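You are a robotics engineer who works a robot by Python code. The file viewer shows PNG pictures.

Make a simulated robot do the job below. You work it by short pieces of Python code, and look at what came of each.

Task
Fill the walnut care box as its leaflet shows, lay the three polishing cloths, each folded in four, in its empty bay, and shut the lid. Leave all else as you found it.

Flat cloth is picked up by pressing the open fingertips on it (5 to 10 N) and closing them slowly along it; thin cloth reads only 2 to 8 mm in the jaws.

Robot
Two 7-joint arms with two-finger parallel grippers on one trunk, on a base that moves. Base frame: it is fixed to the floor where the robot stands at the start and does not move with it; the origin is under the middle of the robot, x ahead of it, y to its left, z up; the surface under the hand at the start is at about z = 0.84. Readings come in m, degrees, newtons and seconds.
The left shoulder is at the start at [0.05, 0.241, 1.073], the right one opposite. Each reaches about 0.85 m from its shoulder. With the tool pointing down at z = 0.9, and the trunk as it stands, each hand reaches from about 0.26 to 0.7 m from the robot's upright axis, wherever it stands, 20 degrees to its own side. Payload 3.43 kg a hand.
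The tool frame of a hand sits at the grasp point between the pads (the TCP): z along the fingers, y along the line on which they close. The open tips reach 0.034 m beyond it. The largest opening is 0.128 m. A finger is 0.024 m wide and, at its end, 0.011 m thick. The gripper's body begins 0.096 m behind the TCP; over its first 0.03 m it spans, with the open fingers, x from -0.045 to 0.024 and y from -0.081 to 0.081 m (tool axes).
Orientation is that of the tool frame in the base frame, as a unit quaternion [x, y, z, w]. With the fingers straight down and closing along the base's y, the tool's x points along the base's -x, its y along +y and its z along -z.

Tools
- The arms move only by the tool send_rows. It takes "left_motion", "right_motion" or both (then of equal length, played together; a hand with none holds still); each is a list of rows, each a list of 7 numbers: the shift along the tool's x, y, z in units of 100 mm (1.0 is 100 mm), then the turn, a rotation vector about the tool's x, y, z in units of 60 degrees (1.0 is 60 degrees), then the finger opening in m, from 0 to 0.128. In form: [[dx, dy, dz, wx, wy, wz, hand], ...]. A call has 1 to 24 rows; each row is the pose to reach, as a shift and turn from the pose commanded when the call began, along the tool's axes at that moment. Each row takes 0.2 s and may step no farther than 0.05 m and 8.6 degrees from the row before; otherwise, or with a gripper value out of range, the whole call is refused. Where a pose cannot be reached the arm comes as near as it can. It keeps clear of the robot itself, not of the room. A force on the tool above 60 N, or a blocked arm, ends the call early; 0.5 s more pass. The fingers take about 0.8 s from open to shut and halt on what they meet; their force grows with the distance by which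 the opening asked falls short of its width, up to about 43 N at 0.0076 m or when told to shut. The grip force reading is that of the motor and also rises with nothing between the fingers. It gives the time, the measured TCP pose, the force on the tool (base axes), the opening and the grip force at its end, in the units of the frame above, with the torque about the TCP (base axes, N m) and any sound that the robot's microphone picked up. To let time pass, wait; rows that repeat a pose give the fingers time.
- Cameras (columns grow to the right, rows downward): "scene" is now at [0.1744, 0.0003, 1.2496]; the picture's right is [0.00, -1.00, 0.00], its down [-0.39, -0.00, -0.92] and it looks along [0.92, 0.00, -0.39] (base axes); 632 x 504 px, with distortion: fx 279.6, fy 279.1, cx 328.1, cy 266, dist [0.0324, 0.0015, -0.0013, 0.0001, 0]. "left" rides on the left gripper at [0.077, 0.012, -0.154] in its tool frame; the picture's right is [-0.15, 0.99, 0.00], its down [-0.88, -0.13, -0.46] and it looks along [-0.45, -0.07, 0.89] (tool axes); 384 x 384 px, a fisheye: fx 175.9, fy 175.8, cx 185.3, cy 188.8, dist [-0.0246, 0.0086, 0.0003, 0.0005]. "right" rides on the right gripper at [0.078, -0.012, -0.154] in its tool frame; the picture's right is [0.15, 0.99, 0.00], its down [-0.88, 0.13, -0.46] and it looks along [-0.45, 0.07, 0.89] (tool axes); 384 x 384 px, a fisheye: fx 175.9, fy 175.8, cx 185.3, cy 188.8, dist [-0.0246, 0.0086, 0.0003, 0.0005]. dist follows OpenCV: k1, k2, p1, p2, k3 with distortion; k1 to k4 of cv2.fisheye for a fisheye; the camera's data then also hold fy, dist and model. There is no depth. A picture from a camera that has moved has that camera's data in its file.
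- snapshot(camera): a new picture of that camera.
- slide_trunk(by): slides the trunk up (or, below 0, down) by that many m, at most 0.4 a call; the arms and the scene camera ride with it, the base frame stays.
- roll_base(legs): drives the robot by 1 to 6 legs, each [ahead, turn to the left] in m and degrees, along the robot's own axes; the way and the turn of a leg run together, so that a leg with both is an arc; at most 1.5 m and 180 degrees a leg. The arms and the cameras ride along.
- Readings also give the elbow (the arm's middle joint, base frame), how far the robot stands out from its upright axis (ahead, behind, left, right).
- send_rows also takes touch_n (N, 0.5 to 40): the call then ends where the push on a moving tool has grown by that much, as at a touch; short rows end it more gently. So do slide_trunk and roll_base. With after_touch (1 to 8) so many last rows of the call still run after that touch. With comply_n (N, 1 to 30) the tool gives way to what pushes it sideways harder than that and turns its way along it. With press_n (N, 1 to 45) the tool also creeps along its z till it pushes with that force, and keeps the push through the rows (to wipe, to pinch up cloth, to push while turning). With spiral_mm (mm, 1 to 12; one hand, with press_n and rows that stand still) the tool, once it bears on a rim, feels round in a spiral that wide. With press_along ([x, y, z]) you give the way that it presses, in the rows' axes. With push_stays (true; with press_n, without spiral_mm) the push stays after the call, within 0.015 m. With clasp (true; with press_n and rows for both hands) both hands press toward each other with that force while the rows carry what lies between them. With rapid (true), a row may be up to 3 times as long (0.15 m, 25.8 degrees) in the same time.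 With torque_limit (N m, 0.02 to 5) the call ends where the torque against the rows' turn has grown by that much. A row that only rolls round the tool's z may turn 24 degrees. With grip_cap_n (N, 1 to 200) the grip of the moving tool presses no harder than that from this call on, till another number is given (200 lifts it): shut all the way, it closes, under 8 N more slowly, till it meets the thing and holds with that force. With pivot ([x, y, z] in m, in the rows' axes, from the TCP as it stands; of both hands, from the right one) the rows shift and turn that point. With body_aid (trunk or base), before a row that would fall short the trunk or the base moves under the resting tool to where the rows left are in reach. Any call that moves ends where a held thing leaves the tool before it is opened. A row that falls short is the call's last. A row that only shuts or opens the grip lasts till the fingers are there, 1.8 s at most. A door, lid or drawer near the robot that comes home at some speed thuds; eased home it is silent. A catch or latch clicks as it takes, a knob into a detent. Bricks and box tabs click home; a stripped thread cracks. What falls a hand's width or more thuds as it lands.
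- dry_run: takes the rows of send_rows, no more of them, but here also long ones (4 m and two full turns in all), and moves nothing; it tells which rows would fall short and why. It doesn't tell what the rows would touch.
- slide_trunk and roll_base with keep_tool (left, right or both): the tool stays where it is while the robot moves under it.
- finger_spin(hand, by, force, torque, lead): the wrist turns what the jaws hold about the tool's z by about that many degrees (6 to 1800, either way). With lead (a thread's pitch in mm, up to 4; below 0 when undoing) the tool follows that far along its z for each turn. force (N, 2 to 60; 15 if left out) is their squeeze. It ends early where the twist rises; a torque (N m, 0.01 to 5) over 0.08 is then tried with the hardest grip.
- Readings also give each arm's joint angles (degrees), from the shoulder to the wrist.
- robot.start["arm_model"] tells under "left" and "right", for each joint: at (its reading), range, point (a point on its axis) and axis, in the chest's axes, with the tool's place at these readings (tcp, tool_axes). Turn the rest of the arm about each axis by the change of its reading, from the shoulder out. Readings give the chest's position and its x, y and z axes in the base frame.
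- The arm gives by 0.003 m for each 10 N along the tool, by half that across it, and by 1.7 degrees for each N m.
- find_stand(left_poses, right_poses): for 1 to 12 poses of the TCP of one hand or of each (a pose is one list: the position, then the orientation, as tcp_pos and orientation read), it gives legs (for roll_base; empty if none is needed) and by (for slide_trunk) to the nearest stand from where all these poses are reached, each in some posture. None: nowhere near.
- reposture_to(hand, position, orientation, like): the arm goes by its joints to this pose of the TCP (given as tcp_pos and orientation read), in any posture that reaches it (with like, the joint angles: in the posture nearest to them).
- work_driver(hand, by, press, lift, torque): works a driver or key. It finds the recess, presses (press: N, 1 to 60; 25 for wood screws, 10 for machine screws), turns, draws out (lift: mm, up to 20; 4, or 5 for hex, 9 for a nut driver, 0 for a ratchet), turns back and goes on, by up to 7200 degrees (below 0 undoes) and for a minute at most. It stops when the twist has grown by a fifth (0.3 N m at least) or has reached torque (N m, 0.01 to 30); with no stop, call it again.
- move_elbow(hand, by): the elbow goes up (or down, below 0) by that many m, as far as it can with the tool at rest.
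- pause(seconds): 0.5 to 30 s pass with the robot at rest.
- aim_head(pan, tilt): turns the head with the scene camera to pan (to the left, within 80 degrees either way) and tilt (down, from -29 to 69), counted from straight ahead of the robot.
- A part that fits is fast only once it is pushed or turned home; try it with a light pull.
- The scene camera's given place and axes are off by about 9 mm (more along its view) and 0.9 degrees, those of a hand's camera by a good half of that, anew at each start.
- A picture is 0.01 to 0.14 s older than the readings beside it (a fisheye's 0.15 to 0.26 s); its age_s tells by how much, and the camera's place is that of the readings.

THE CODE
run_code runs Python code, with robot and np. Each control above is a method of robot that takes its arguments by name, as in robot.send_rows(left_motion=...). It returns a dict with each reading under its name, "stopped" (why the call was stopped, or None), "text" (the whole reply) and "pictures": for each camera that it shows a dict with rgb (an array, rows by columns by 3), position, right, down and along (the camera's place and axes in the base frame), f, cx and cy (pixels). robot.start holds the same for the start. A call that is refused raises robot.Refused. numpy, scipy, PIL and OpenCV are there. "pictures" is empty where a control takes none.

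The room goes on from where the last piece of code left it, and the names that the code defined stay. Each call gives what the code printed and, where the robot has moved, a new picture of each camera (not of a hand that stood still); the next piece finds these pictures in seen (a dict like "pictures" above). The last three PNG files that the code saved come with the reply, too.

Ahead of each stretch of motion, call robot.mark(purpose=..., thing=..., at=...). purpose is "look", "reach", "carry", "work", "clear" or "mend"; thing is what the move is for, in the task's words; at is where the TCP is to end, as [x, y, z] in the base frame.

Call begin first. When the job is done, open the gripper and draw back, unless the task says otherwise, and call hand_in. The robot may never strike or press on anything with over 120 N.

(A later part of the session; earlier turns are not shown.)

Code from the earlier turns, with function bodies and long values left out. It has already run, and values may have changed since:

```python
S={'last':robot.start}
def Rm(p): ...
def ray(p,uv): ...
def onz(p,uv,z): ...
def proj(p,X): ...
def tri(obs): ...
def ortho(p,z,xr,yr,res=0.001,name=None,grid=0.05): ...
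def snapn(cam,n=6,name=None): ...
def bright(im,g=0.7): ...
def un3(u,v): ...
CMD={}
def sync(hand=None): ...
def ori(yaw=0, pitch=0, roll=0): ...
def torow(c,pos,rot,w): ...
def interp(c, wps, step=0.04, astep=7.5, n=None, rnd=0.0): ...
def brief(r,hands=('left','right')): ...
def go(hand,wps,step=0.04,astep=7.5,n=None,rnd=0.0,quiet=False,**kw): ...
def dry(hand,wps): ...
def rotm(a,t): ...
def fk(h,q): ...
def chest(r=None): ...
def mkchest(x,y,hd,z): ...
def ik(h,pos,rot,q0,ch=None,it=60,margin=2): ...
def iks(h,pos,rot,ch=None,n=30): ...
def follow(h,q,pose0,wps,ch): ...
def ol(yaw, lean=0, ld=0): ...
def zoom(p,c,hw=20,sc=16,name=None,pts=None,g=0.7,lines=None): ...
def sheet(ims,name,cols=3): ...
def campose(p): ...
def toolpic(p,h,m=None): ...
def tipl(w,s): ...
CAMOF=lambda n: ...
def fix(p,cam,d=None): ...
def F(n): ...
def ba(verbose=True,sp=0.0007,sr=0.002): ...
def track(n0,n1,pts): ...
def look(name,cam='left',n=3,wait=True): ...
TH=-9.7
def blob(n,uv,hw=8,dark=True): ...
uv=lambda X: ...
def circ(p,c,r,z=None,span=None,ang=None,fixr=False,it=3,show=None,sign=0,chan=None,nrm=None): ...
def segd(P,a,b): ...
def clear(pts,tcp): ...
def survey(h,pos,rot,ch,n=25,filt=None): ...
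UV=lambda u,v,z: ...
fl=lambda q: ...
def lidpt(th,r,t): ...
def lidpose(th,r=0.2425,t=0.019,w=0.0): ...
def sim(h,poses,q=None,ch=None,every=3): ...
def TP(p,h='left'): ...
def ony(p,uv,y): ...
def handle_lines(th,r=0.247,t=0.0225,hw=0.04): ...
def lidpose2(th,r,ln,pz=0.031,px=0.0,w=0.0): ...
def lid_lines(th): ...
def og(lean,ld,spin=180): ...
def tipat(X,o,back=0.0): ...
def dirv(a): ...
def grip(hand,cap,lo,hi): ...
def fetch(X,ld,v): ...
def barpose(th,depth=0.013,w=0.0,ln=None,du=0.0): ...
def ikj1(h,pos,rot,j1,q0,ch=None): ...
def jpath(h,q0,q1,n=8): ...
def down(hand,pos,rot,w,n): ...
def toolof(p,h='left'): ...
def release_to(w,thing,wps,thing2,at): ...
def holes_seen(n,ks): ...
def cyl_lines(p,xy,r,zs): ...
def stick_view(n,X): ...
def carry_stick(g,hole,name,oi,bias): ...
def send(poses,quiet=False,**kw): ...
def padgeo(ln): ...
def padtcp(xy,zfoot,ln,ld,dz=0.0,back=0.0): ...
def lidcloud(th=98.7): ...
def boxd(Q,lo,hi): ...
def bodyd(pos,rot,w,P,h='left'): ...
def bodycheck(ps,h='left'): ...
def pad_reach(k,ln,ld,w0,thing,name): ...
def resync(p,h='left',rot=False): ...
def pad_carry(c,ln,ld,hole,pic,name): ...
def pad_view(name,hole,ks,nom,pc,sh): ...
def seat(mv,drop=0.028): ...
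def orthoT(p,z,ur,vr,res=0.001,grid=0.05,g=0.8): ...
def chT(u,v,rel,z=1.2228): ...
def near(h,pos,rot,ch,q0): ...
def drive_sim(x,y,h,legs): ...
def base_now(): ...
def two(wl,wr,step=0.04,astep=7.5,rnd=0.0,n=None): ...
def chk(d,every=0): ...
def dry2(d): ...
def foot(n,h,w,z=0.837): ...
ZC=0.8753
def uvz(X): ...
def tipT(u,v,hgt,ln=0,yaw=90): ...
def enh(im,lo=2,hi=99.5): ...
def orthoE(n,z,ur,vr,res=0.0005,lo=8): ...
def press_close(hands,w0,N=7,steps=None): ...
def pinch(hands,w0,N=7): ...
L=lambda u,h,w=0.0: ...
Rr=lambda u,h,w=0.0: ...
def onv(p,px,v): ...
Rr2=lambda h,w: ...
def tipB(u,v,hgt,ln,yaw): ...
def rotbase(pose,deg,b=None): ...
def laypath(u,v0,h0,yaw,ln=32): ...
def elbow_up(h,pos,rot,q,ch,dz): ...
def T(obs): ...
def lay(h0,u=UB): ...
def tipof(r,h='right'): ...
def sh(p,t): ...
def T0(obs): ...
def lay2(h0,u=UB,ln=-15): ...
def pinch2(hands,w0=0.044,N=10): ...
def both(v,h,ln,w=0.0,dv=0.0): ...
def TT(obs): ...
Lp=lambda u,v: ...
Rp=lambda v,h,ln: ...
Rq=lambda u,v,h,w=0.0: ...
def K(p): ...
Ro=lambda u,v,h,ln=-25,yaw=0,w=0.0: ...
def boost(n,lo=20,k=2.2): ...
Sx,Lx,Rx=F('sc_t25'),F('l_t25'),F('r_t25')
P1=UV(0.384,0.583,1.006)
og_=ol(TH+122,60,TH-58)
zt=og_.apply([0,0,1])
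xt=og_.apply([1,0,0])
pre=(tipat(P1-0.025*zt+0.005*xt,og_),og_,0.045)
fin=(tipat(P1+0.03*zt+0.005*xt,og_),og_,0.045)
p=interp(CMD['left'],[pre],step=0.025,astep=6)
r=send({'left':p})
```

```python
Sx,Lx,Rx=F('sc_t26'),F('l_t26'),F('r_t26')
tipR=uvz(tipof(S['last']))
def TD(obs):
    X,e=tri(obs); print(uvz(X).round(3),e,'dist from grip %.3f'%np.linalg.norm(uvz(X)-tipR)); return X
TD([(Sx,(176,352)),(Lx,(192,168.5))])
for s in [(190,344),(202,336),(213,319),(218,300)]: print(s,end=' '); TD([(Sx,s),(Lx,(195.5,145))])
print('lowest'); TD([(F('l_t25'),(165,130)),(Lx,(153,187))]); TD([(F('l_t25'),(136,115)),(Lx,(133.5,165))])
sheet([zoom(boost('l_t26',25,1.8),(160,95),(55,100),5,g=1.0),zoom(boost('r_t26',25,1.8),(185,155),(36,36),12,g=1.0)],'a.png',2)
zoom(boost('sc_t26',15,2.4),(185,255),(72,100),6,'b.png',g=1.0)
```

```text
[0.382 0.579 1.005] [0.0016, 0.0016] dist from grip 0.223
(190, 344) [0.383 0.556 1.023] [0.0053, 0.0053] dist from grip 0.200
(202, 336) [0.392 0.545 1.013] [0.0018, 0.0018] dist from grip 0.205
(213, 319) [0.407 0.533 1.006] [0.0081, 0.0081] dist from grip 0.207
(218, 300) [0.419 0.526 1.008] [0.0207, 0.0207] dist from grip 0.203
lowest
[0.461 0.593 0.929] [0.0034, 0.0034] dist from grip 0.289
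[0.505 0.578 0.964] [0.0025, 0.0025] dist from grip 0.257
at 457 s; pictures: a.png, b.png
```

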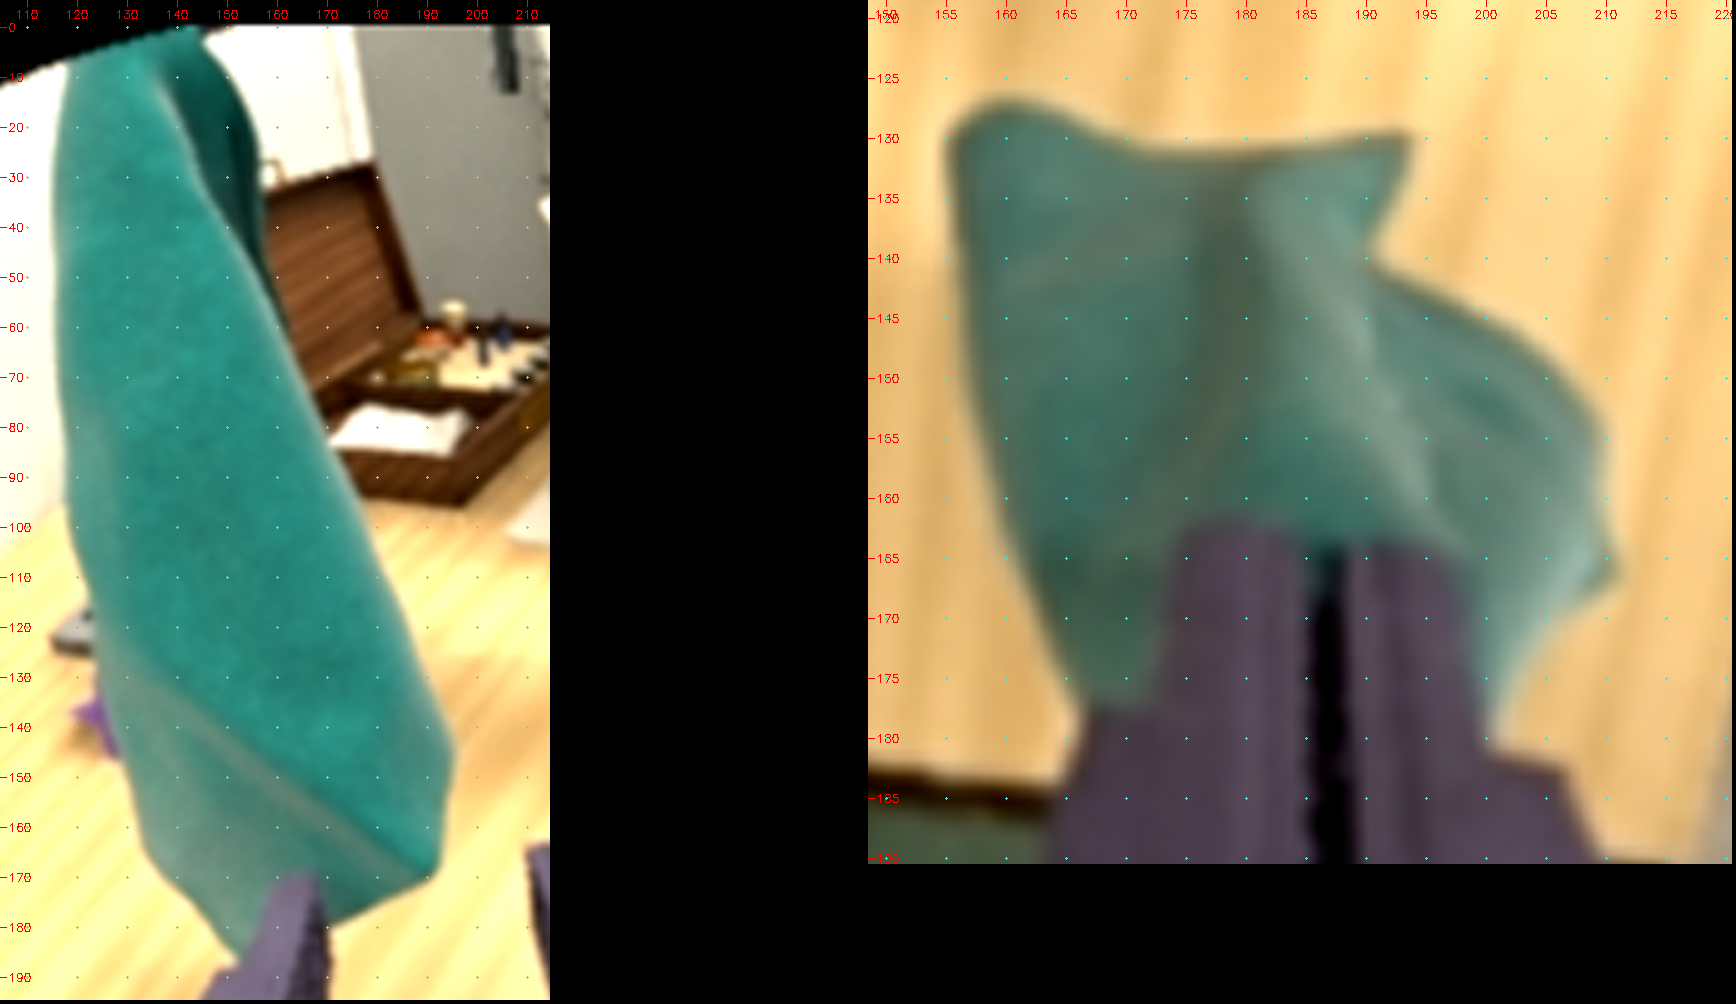

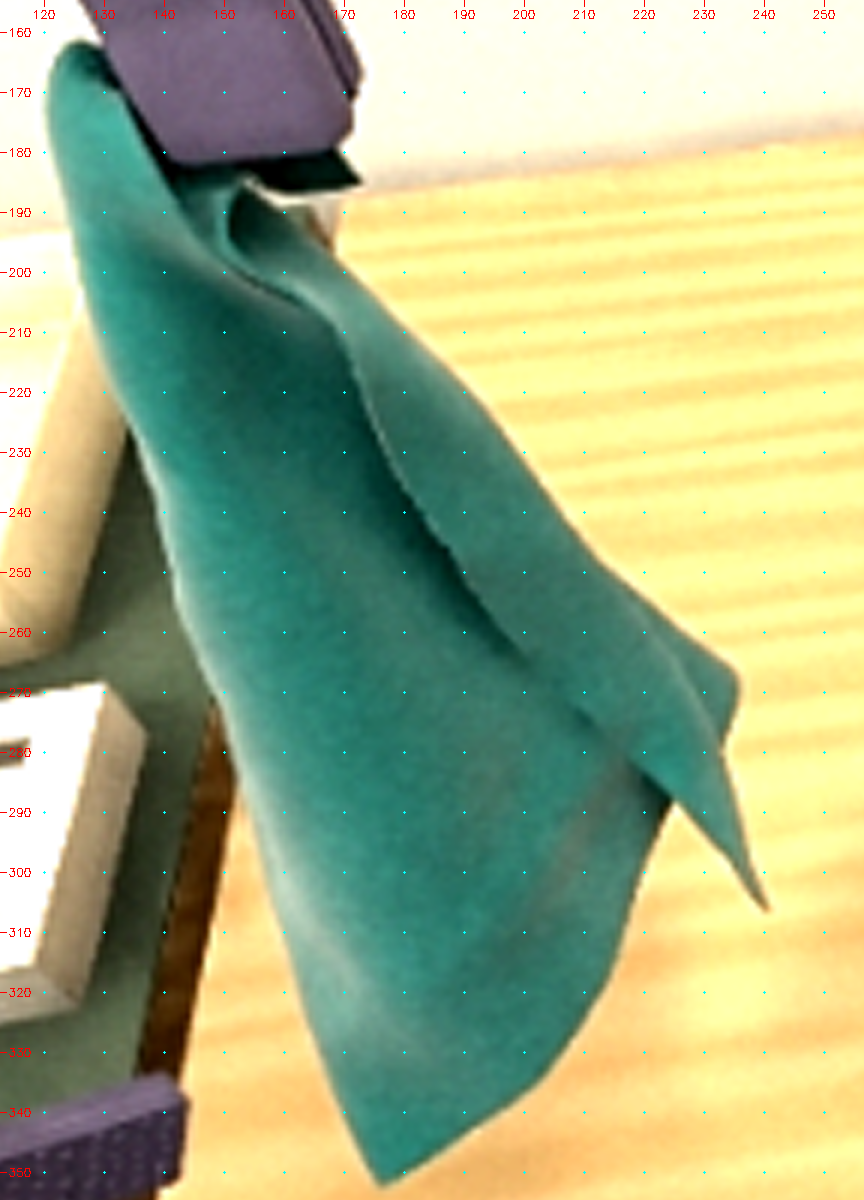

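```python
s_=lambda x:x*x*(3-2*x)
p=[Ro(0.45+0.012*s_(f),0.52-0.02*s_(f),0.37,0,90-58*s_(f)) for f in np.linspace(0,1,13)[1:]]
sim('right',p,every=0); dry2({'right':p})
robot.mark(purpose='mend',thing='teal polishing cloth',at=list(map(float,p[-1][0])))
r=send({'right':p},quiet=True)
r=robot.pause(seconds=1.5); S['last']=r
pl=snapn('left',3,'l_t27'); ps=snapn('scene',3,'sc_t27'); pr=snapn('right',3,'r_t27')
sheet([zoom(boost('l_t27',25,1.8),(165,95),(60,100),5,g=1.0),zoom(boost('r_t27',25,1.8),(185,155),(36,36),12,g=1.0)],'a.png',2)
zoom(boost('sc_t27',15,2.4),(200,255),(72,100),6,'b.png',g=1.0)
```

```text
min clearance [0.282 0.311 0.373] max err 0.0001 end q [ 135.   32. -104.   93.  128.  -99.   58.]
every row is in reach
at 462 s; pictures: scene, right, a.png, b.png
```

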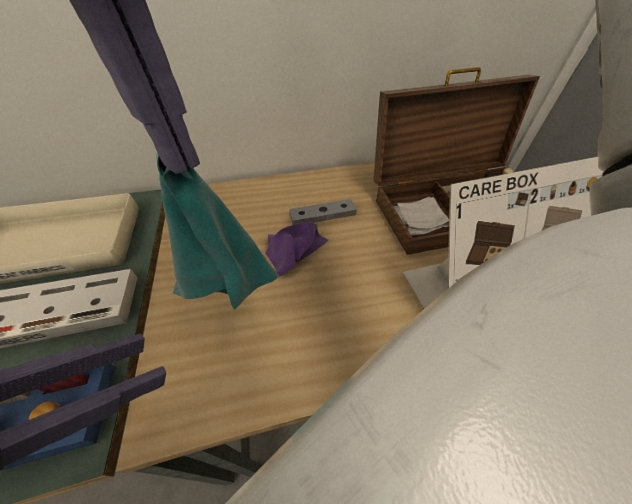

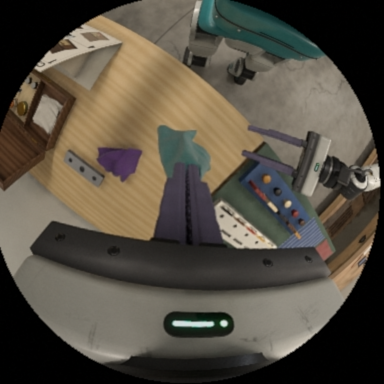

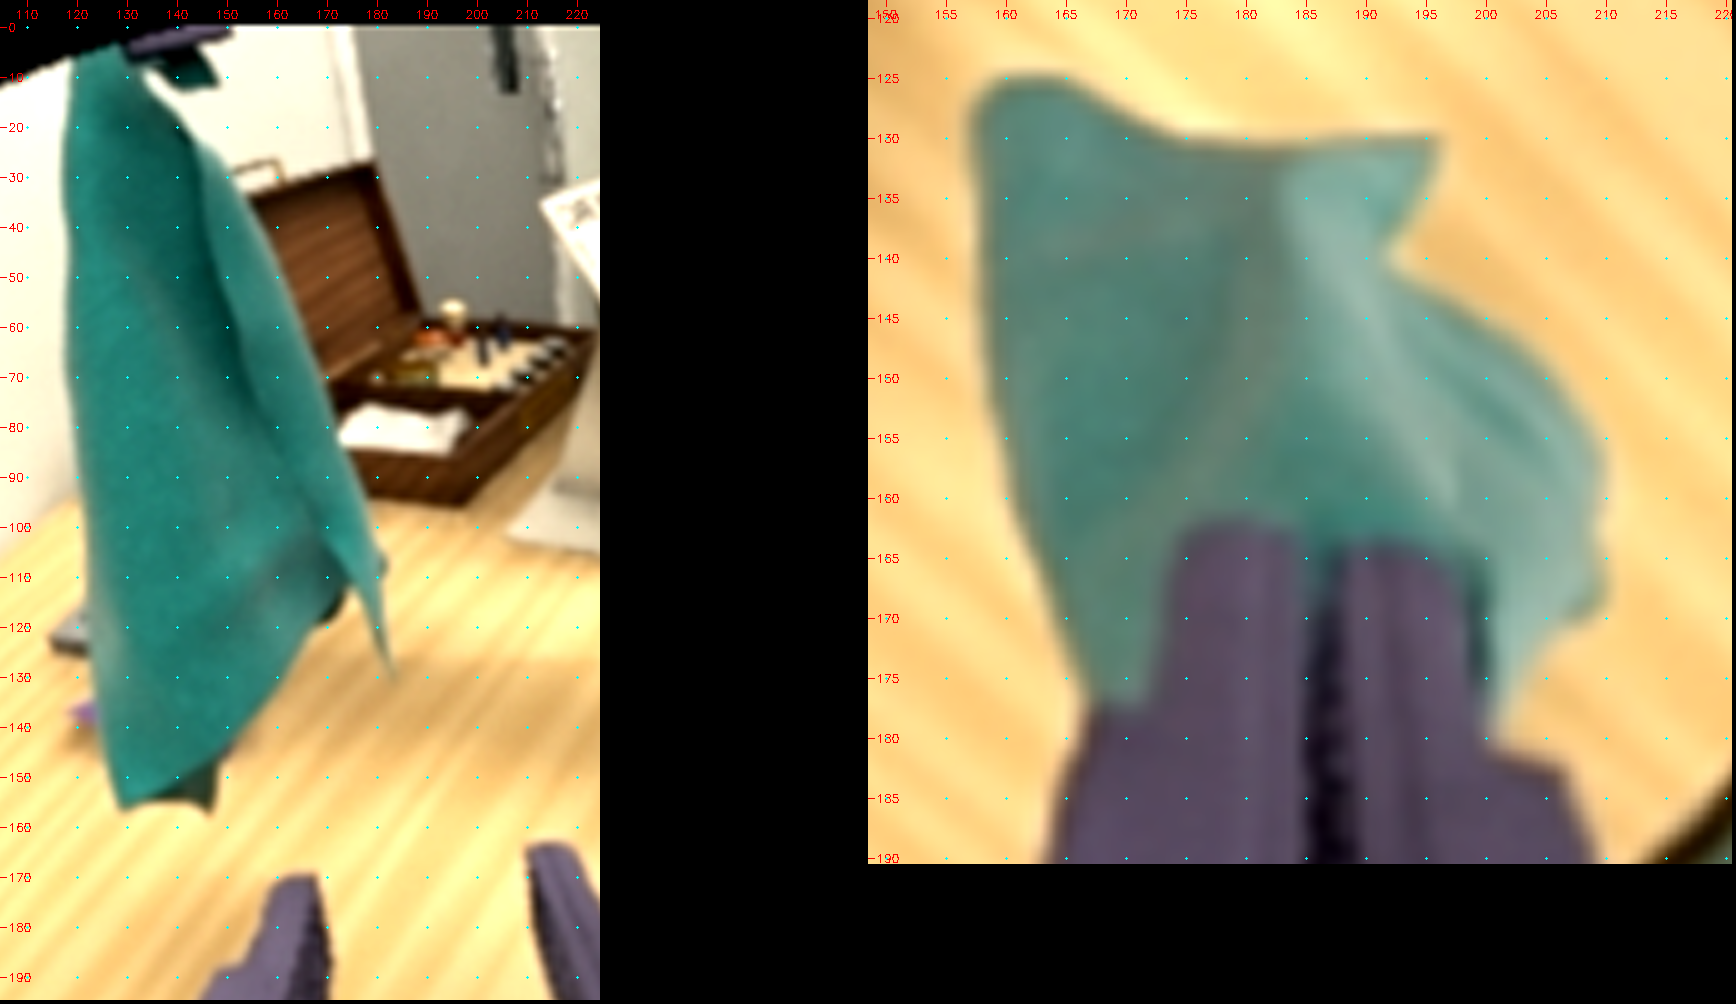

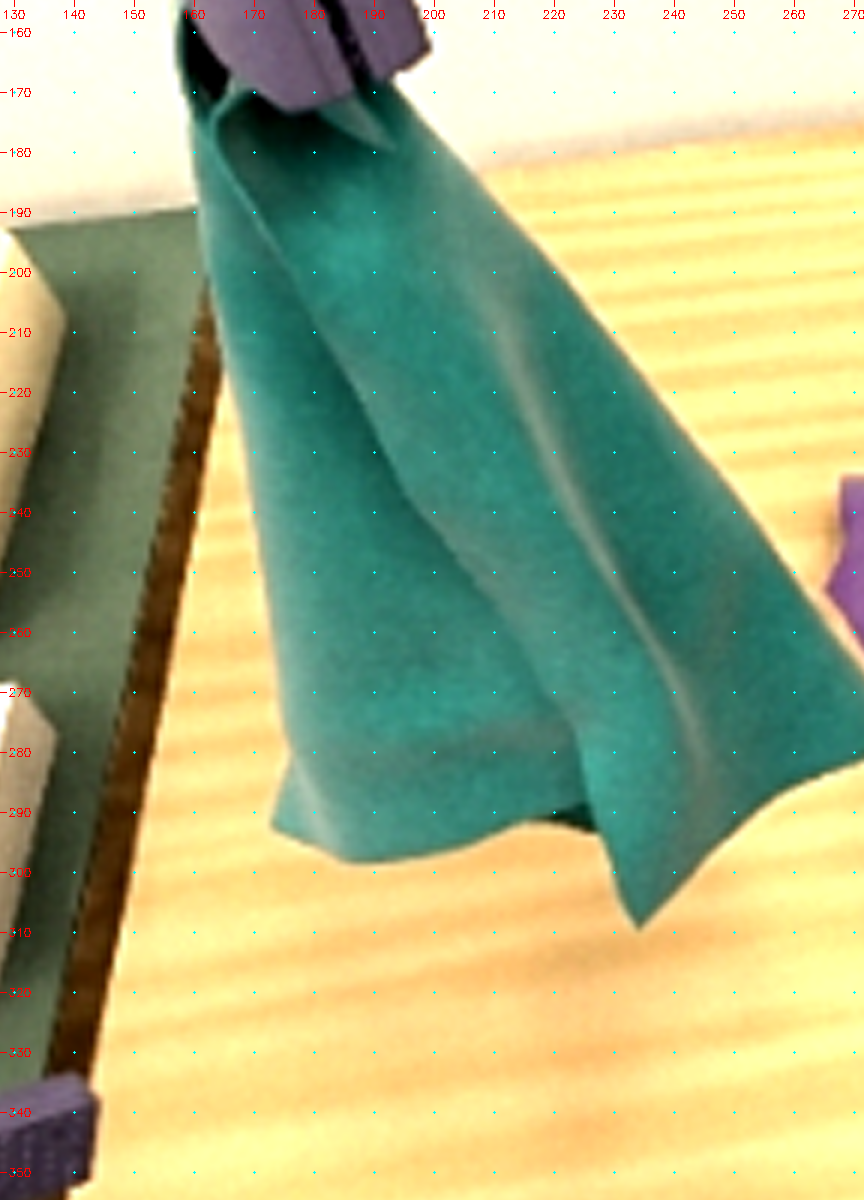

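```python
Sx,Lx,Rx=F('sc_t27'),F('l_t27'),F('r_t27'); tipR=uvz(tipof(S['last']))
E1=TD([(Sx,(234,309.5)),(Lx,(183.5,131)),(Rx,(196,130))])
E2=TD([(Sx,(257,288)),(Rx,(178,130))])
E3=TD([(Sx,(224,277)),(Lx,(168,101))])
E4=TD([(Sx,(193,235)),(Lx,(152,68))])
for X in (E2,E3,E4): print(og_.inv().apply(X-E1).round(3))
fin=(tipat(E1+0.03*zt+0.006*xt,og_),og_,0.034); pre=(tipat(E1-0.02*zt+0.006*xt,og_),og_,0.034)
p=interp(CMD['left'],[pre],step=0.022)+interp(list(pre),[fin],step=0.014); sim('left',p,every=0); dry2({'left':p})
```

```text
[0.432 0.507 0.998] [0.0017, 0.0027, 0.0018] dist from grip 0.213
[0.456 0.473 1.003] [0.0016, 0.0016] dist from grip 0.207
[0.451 0.507 1.053] [0.0025, 0.0025] dist from grip 0.156
[0.458 0.52  1.118] [0.0039, 0.0039] dist from grip 0.092
[ 0.025 -0.003  0.034]
[ 0.053 -0.016 -0.019]
[ 0.106 -0.03  -0.058]
min clearance [0.725 0.549 0.351] max err 0.0 end q [ 78.  30. -98. 111. -93.  22. -13.]
every row is in reach
at 462 s; pictures: scene
```

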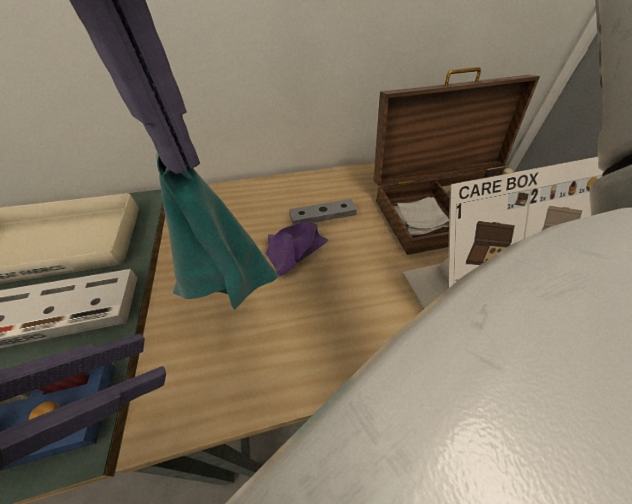

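```python
yt=og_.apply([0,1,0])
fin=(tipat(E1+0.028*zt+0.010*xt-0.001*yt,og_),og_,0.03); pre=(tipat(E1-0.03*zt+0.008*xt+0.002*yt,og_),og_,0.03)
p=interp(CMD['left'],[pre,fin],step=0.018,rnd=0.5)
robot.mark(purpose='reach',thing='teal polishing cloth',at=list(map(float,fin[0])))
r=send({'left':p+[fin,(fin[0],og_,0.0),(fin[0],og_,0.0)]})
pl=look('l_t28','left'); ps=snapn('scene',3,'sc_t28')
print(S['last']['left_width'],S['last']['left_finger_force'])
zoom(boost('l_t28',15,2.0),(180,140),(60,65),7,'a.png',g=1.0)
zoom(boost('sc_t28',10,2.4),(225,285),(55,50),8,'b.png',g=1.0)
```

```text
t 465.1 stopped None
left [0.5104, 0.4262, 1.0061] [0.72, -0.486, 0.411, 0.276] F [1.0, 3.1, -0.7] T [-0.4, -0.13, -0.53] w 0.0019 g 42.8 q [78.7, 29.4, -97.4, 111.0, -93.1, 22.7, -12.7] elb [0.282, 0.869, 1.175]
  > left joints allow a turn about the tool's z of: [160.0, -190.0]
0.0019 42.8
at 466 s; pictures: scene, left, a.png, b.png
```

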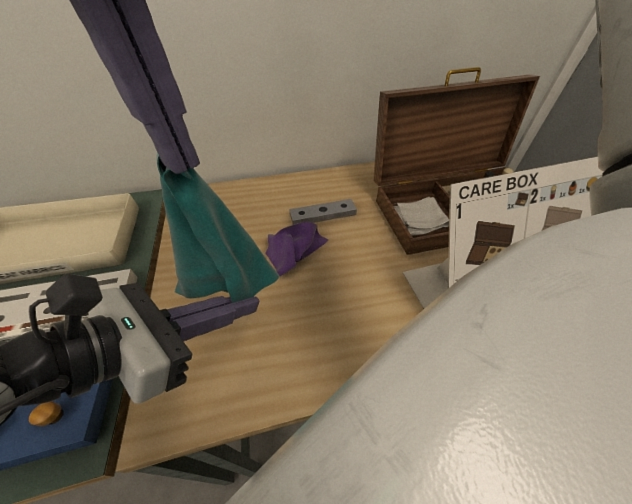

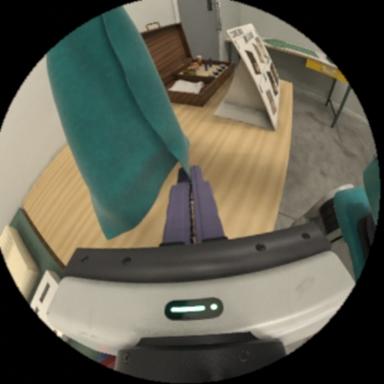

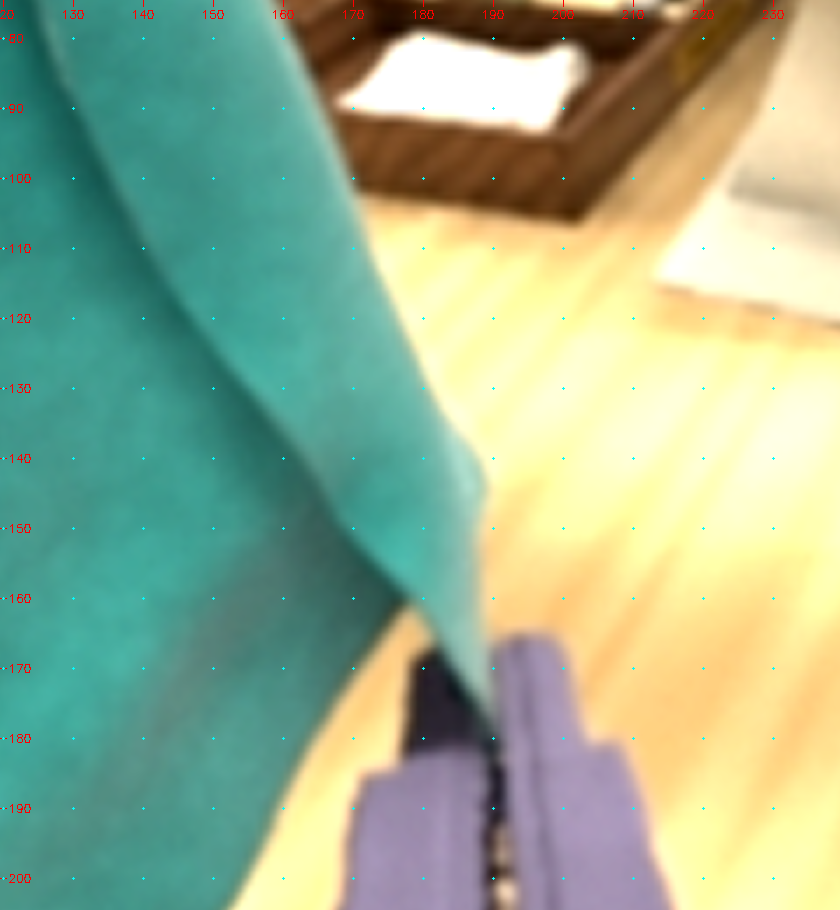

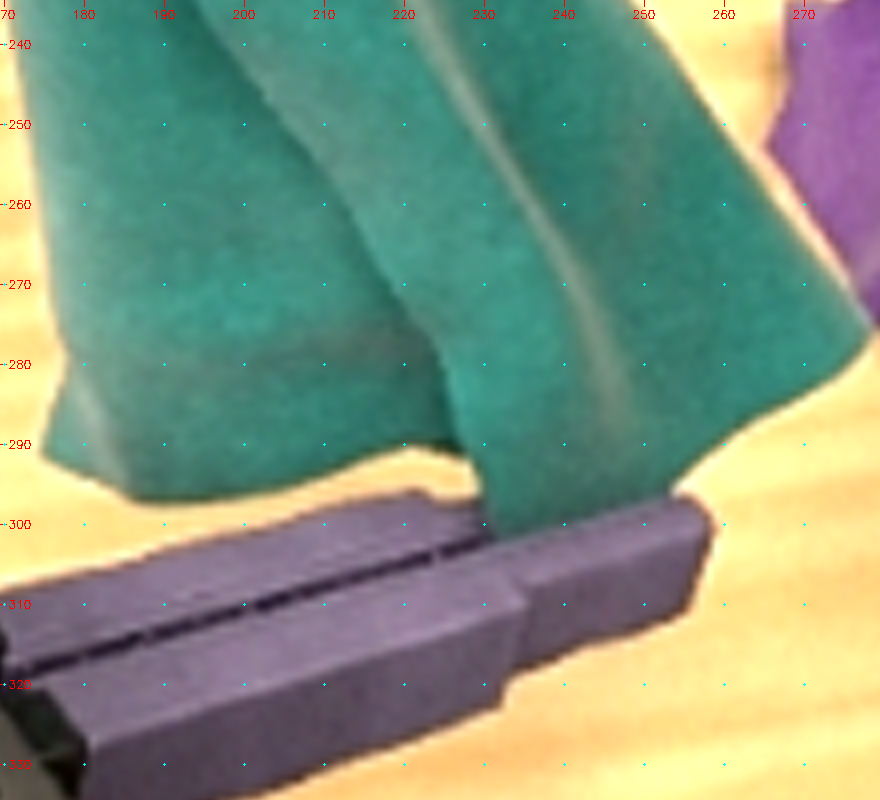

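```python
def o2(yaw,lu,lv):
    # wrist displaced toward -u by lu degrees and toward +v by lv degrees
    z=np.array([np.tan(np.radians(lu)),-np.tan(np.radians(lv))]); ang=np.degrees(np.arctan(np.linalg.norm(z)))
    return ol(TH+yaw,ang,TH+np.degrees(np.arctan2(z[1],z[0])))
def T2(u,v,h,o,w=0.0): return (tipat(UV(u,v,ZC-0.034+h),o),o,w)
tl=uvz(tipof(S['last'],'left')); tr=uvz(tipof(S['last'],'right')); print(tl,tr,np.linalg.norm(tl-tr))
wl=[T2(0.445,0.575,0.16,o2(112,35,50)),T2(0.50,0.655,0.22,o2(100,22,32)),T2(0.55,0.68,0.285,o2(90,18,15))]
wr=[T2(0.475,0.49,0.335,o2(52,0,0)),T2(0.515,0.48,0.30,o2(74,6,0)),T2(0.55,0.48,0.285,o2(90,10,0))]
d=two(wl,wr,n=16,rnd=0.8); chk(d); dry2(d)
tp=lambda p:p[0]+p[1].apply([0,0,0.034])
print([round(float(np.linalg.norm(tp(a)-tp(b))),3) for a,b in zip(d['left'],d['right'])])
```

```text
[0.4467 0.4812 0.9888] [0.4622 0.4995 1.208 ] 0.22053646317780964
left min clearance [0.725 0.567 0.371] max err 0.0 end q [106.  13. -90.  65. -71.  78. -67.]
body: lid 0.527 leaflet 0.332
right min clearance [0.248 0.263 0.33 ] max err 0.0001 end q [ 123.   40. -103.  101.  106.  -94.   -2.]
body: lid 0.445 leaflet 0.299
every row is in reach
[0.211, 0.205, 0.201, 0.197, 0.194, 0.19, 0.187, 0.185, 0.186, 0.189, 0.19, 0.191, 0.192, 0.193, 0.196, 0.2]
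at 466 s; pictures: scene
```

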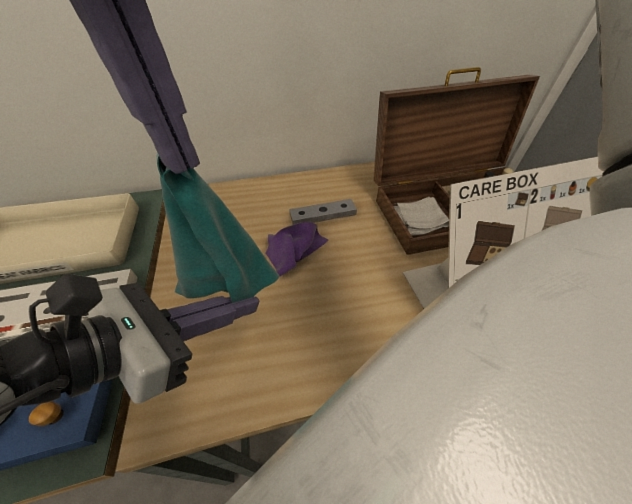

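```python
wl[-1]=T2(0.55,0.676,0.285,o2(90,18,15))
d=two(wl,wr,n=18,rnd=0.8)
robot.mark(purpose='mend',thing='teal polishing cloth',at=list(map(float,d['left'][-1][0])))
r=send(d)
r=robot.pause(seconds=0.6); S['last']=r
pl=snapn('left',3,'l_t29'); ps=snapn('scene',3,'sc_t29'); pr=snapn('right',3,'r_t29')
c=proj(F('sc_t29'),UV(0.55,0.58,1.0)[None])[0]; zoom(boost('sc_t29',10,2.0),c,(100,90),5,'a.png',g=1.0)
```

```text
t 469.8 stopped None
left [0.6467, 0.5819, 1.1556] [-0.63, 0.751, -0.196, 0.006] F [0.4, 2.0, -2.2] T [-0.33, -0.19, -0.13] w 0.0019 g 42.7 q [105.9, 13.1, -89.3, 66.1, -71.8, 78.2, -66.2] elb [0.331, 0.798, 1.316]
right [0.6174, 0.3804, 1.1562] [-0.641, 0.763, -0.067, 0.055] F [-1.6, 0.3, -1.1] T [0.02, -0.23, 0.0] w 0.0015 g 43.4 q [123.1, 39.7, -104.2, 101.1, 105.9, -92.8, -1.5] elb [0.503, 0.098, 1.365]
  > left joints allow a turn about the tool's z of: [100.0, -260.0]
  > right joints allow a turn about the tool's z of: [190.0, -170.0]
at 472 s; pictures: scene, right, left, a.png
```

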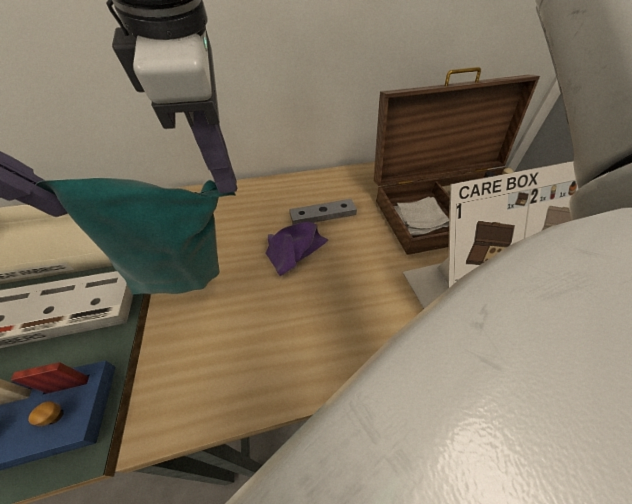

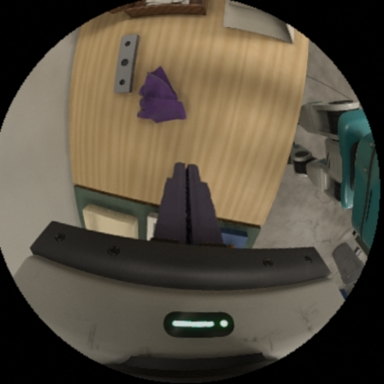

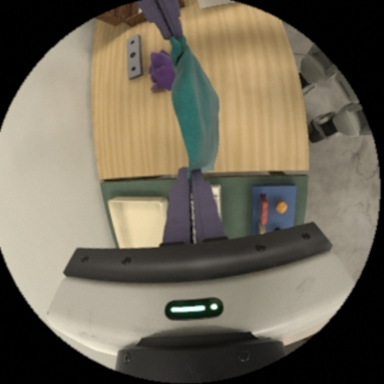

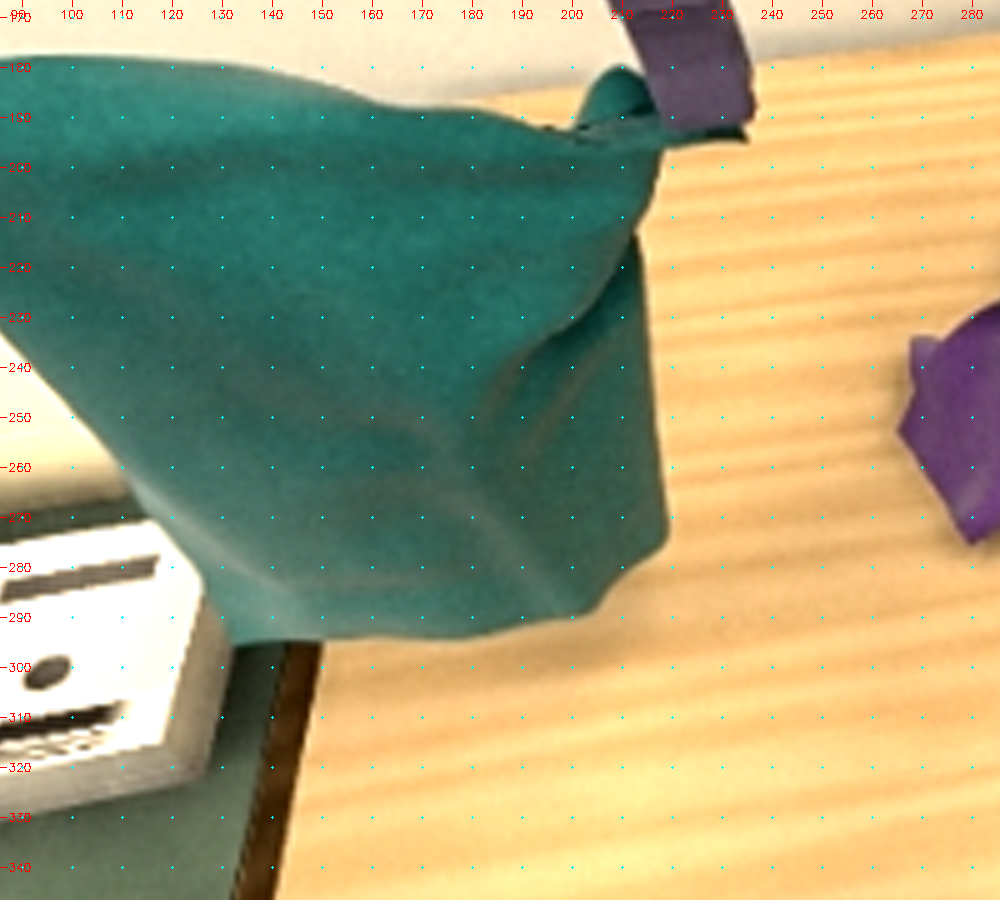

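```python
Sx,Lx=F('sc_t29'),F('l_t29')
for px in [(130,296),(175,295),(203,289),(219,275)]: print(px,[uvz(onz(Sx,px,z).ravel()).round(3).tolist() for z in (0.885,0.92)])
ps=snapn('scene',4,'sc_t30'); pl=snapn('left',4,'l_t30')
zoom(boost('l_t30',10,2.2),(190,95),(40,85),6,'a.png',g=1.0)
zoom(boost('sc_t30',5,2.8),(212,200),(32,30),15,'b.png',g=1.0)
zoom(boost('l_t30',10,2.2),(180,48),(20,22),20,'c.png',g=1.0)
```

```text
(130, 296) [[0.587, 0.727, 0.885], [0.557, 0.704, 0.92]]
(175, 295) [[0.568, 0.643, 0.885], [0.54, 0.627, 0.92]]
(203, 289) [[0.569, 0.591, 0.885], [0.541, 0.579, 0.92]]
(219, 275) [[0.598, 0.56, 0.885], [0.568, 0.55, 0.92]]
at 472 s; pictures: a.png, b.png, c.png
```

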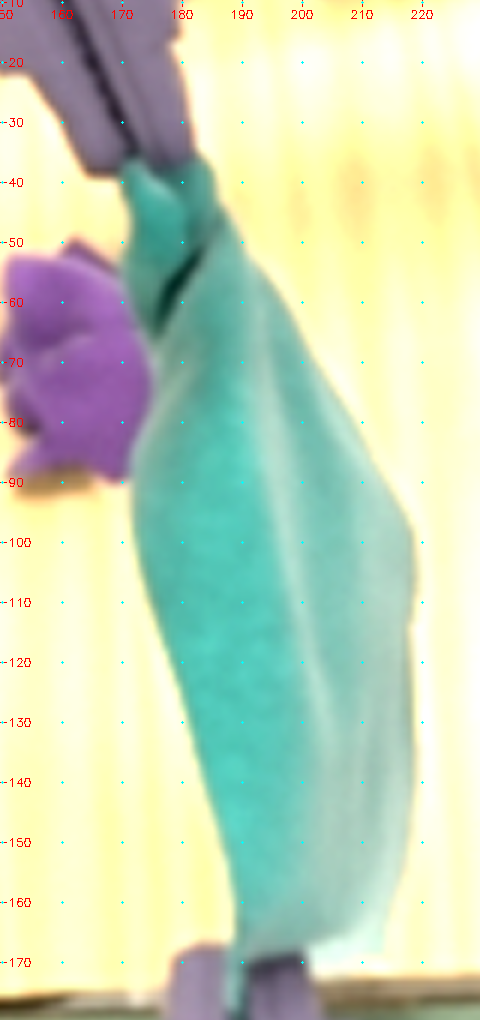

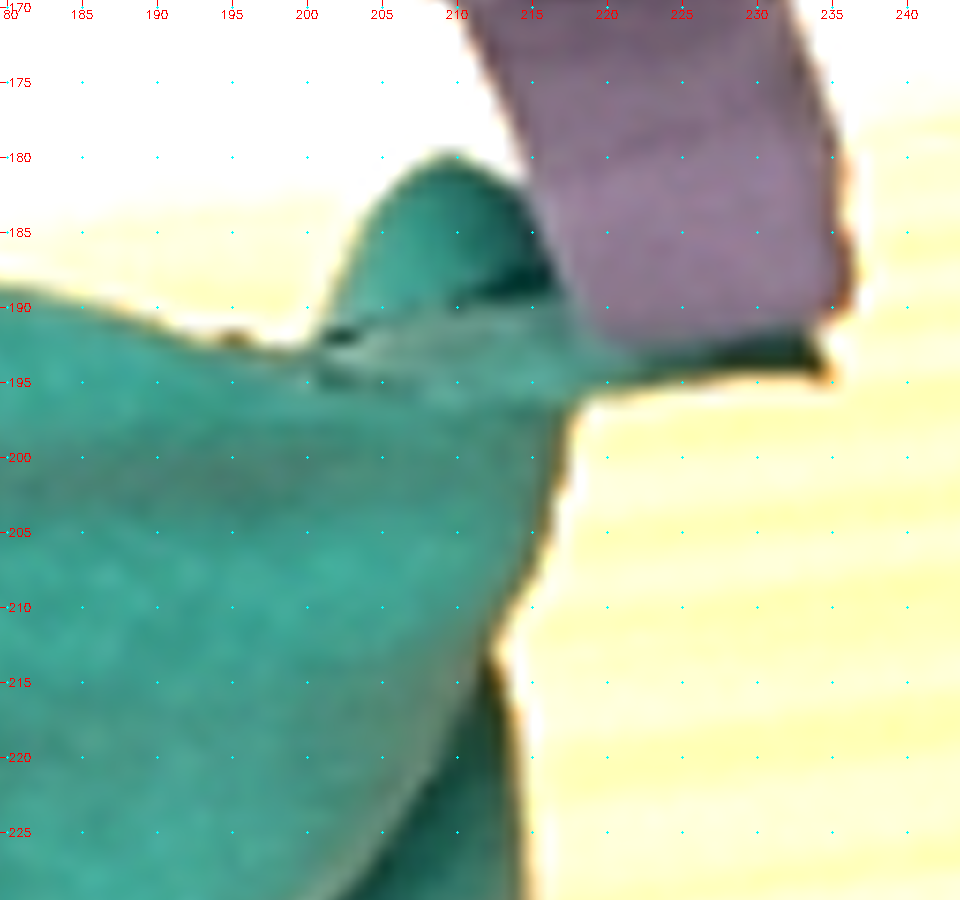

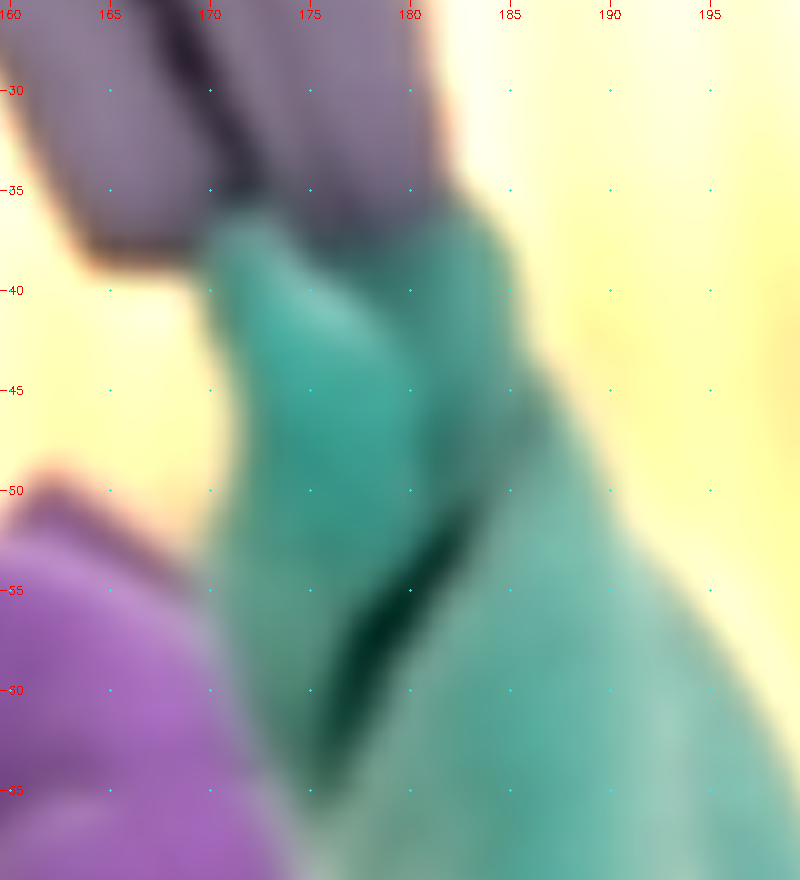

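```python
way=[(0.59,0.255,0.468),(0.575,0.205,0.462),(0.52,0.135,0.46),(0.45,0.07,0.46),(0.39,0.028,0.46),(0.362,0.014,0.46)]
wl=[T2(u,v+0.196,h,o2(90,18,15)) for u,h,v in way]
wr=[T2(u,v,h,o2(90,l_,0)) for (u,h,v),l_ in zip(way,(10,10,8,5,2,0))]
d=two(wl,wr,n=18,rnd=0.5); chk(d); dry2(d)
robot.mark(purpose='mend',thing='teal polishing cloth',at=list(map(float,d['left'][-1][0])))
r=send(d)
pl=look('l_t31','left'); ps=snapn('scene',3,'sc_t31'); pr=snapn('right',3,'r_t31')
ur=(0.31,0.63); vr=(0.40,0.73)
sheet([orthoE(n,0.839,ur,vr,0.0005,lo=1) for n in ('l_t31','sc_t31')],'a.png',2)
```

```text
left min clearance [0.72  0.581 0.508] max err 0.0 end q [  86.   39. -111.  117. -110.   48.  -35.]
body: lid 0.579 leaflet 0.447
right min clearance [0.158 0.159 0.303] max err 0.0 end q [  95.   34. -119.  129.   76.  -68.   37.]
body: lid 0.388 leaflet 0.196
every row is in reach
t 475.8 stopped None
left [0.4579, 0.5961, 0.8855] [-0.631, 0.751, -0.196, 0.006] F [0.8, 1.2, -0.8] T [-0.27, -0.04, -0.05] w 0.0019 g 42.9 q [86.6, 38.2, -111.9, 117.6, -111.3, 48.4, -34.1] elb [0.249, 0.9019, 1.21]
right [0.4337, 0.3917, 0.8869] [-0.645, 0.764, 0.001, -0.002] F [-1.1, 1.3, -0.6] T [-0.1, -0.19, -0.07] w 0.0015 g 42.7 q [93.8, 34.3, -118.4, 129.3, 75.4, -67.8, 37.0] elb [0.545, 0.138, 1.241]
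  > left joints allow a turn about the tool's z of: [160.0, -220.0]
  > right joints allow a turn about the tool's z of: [140.0, -210.0]
at 476 s; pictures: scene, right, left, a.png
```

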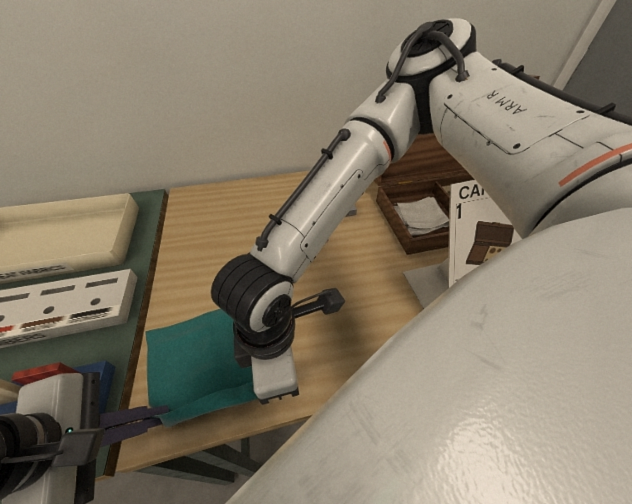

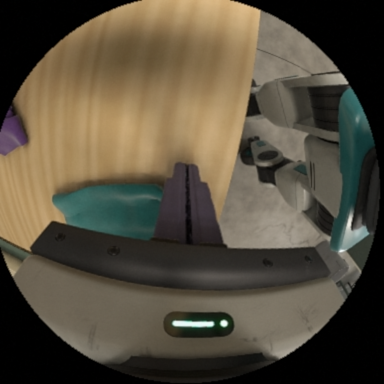

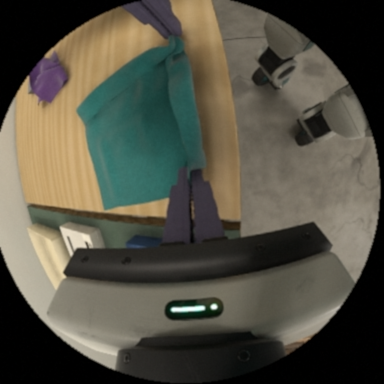

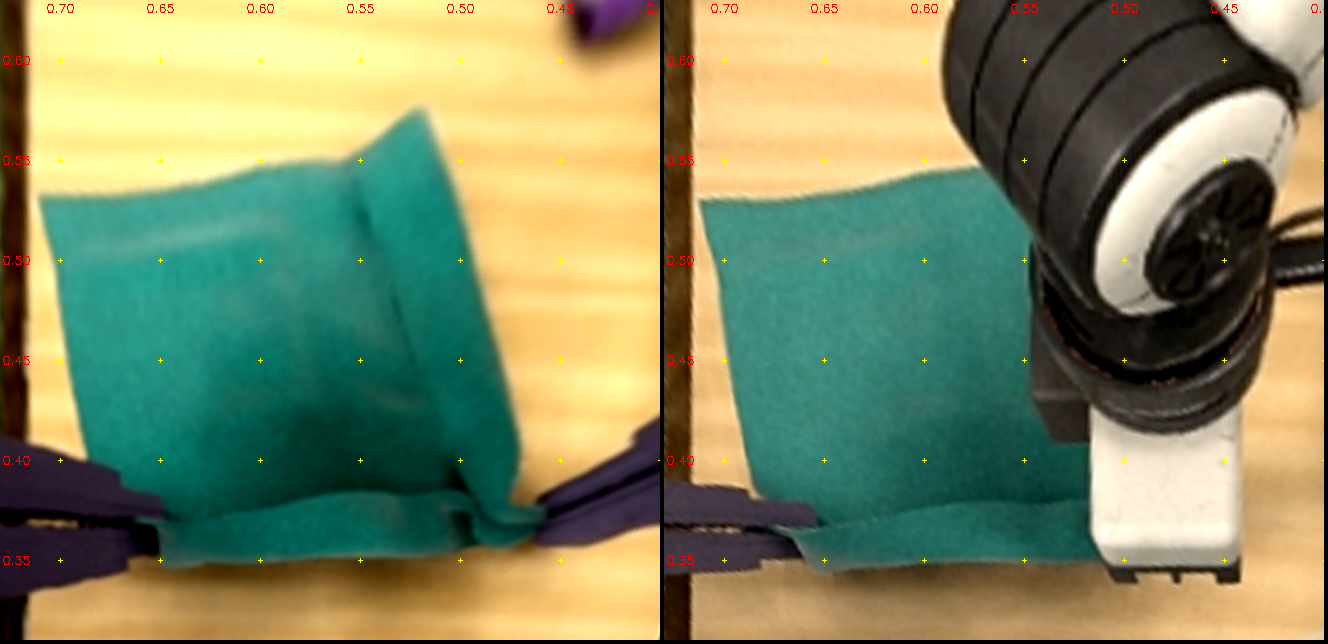

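```python
oL=o2(90,28,15); oR=o2(90,0,0)
dl=[T2(0.354,0.656,0.016,o2(90,23,15)),T2(0.346,0.656,0.018,oL),T2(0.346,0.656,0.018,oL,0.016),T2(0.336,0.659,0.028,oL,0.016),T2(0.322,0.665,0.048,oL,0.016)]
dr=[T2(0.355,0.459,0.014,oR),T2(0.348,0.458,0.014,oR),T2(0.348,0.458,0.014,oR,0.02),T2(0.342,0.452,0.026,oR,0.02),T2(0.338,0.446,0.05,oR,0.02)]
dl+=interp(list(dl[-1]),[T2(0.37,0.69,0.12,o2(80,12,10),0.03)],n=4); dr+=interp(list(dr[-1]),[T2(0.42,0.44,0.11,oR,0.03)],n=4)
d={'left':dl,'right':dr}; chk(d); dry2(d)
robot.mark(purpose='clear',thing='teal polishing cloth',at=list(map(float,dl[-1][0])))
r=send(d,quiet=True)
pl=look('l_t32','left'); ps=snapn('scene',3,'sc_t32'); pr=snapn('right',3,'r_t32')
ur=(0.29,0.61)
sheet([orthoE(n,0.839,ur,vr,0.0005,lo=1) for n in ('l_t32','sc_t32','r_t32')],'a.png',2)
```

```text
left min clearance [0.725 0.603 0.509] max err 0.0 end q [ 104.   38. -108.  115.  -85.   61.  -55.]
body: lid 0.686 leaflet 0.470
right min clearance [0.157 0.157 0.284] max err 0.0001 end q [ 107.   46. -111.  129.   94.  -76.   20.]
body: lid 0.451 leaflet 0.188
every row is in reach
at 480 s; pictures: scene, right, left, a.png
```

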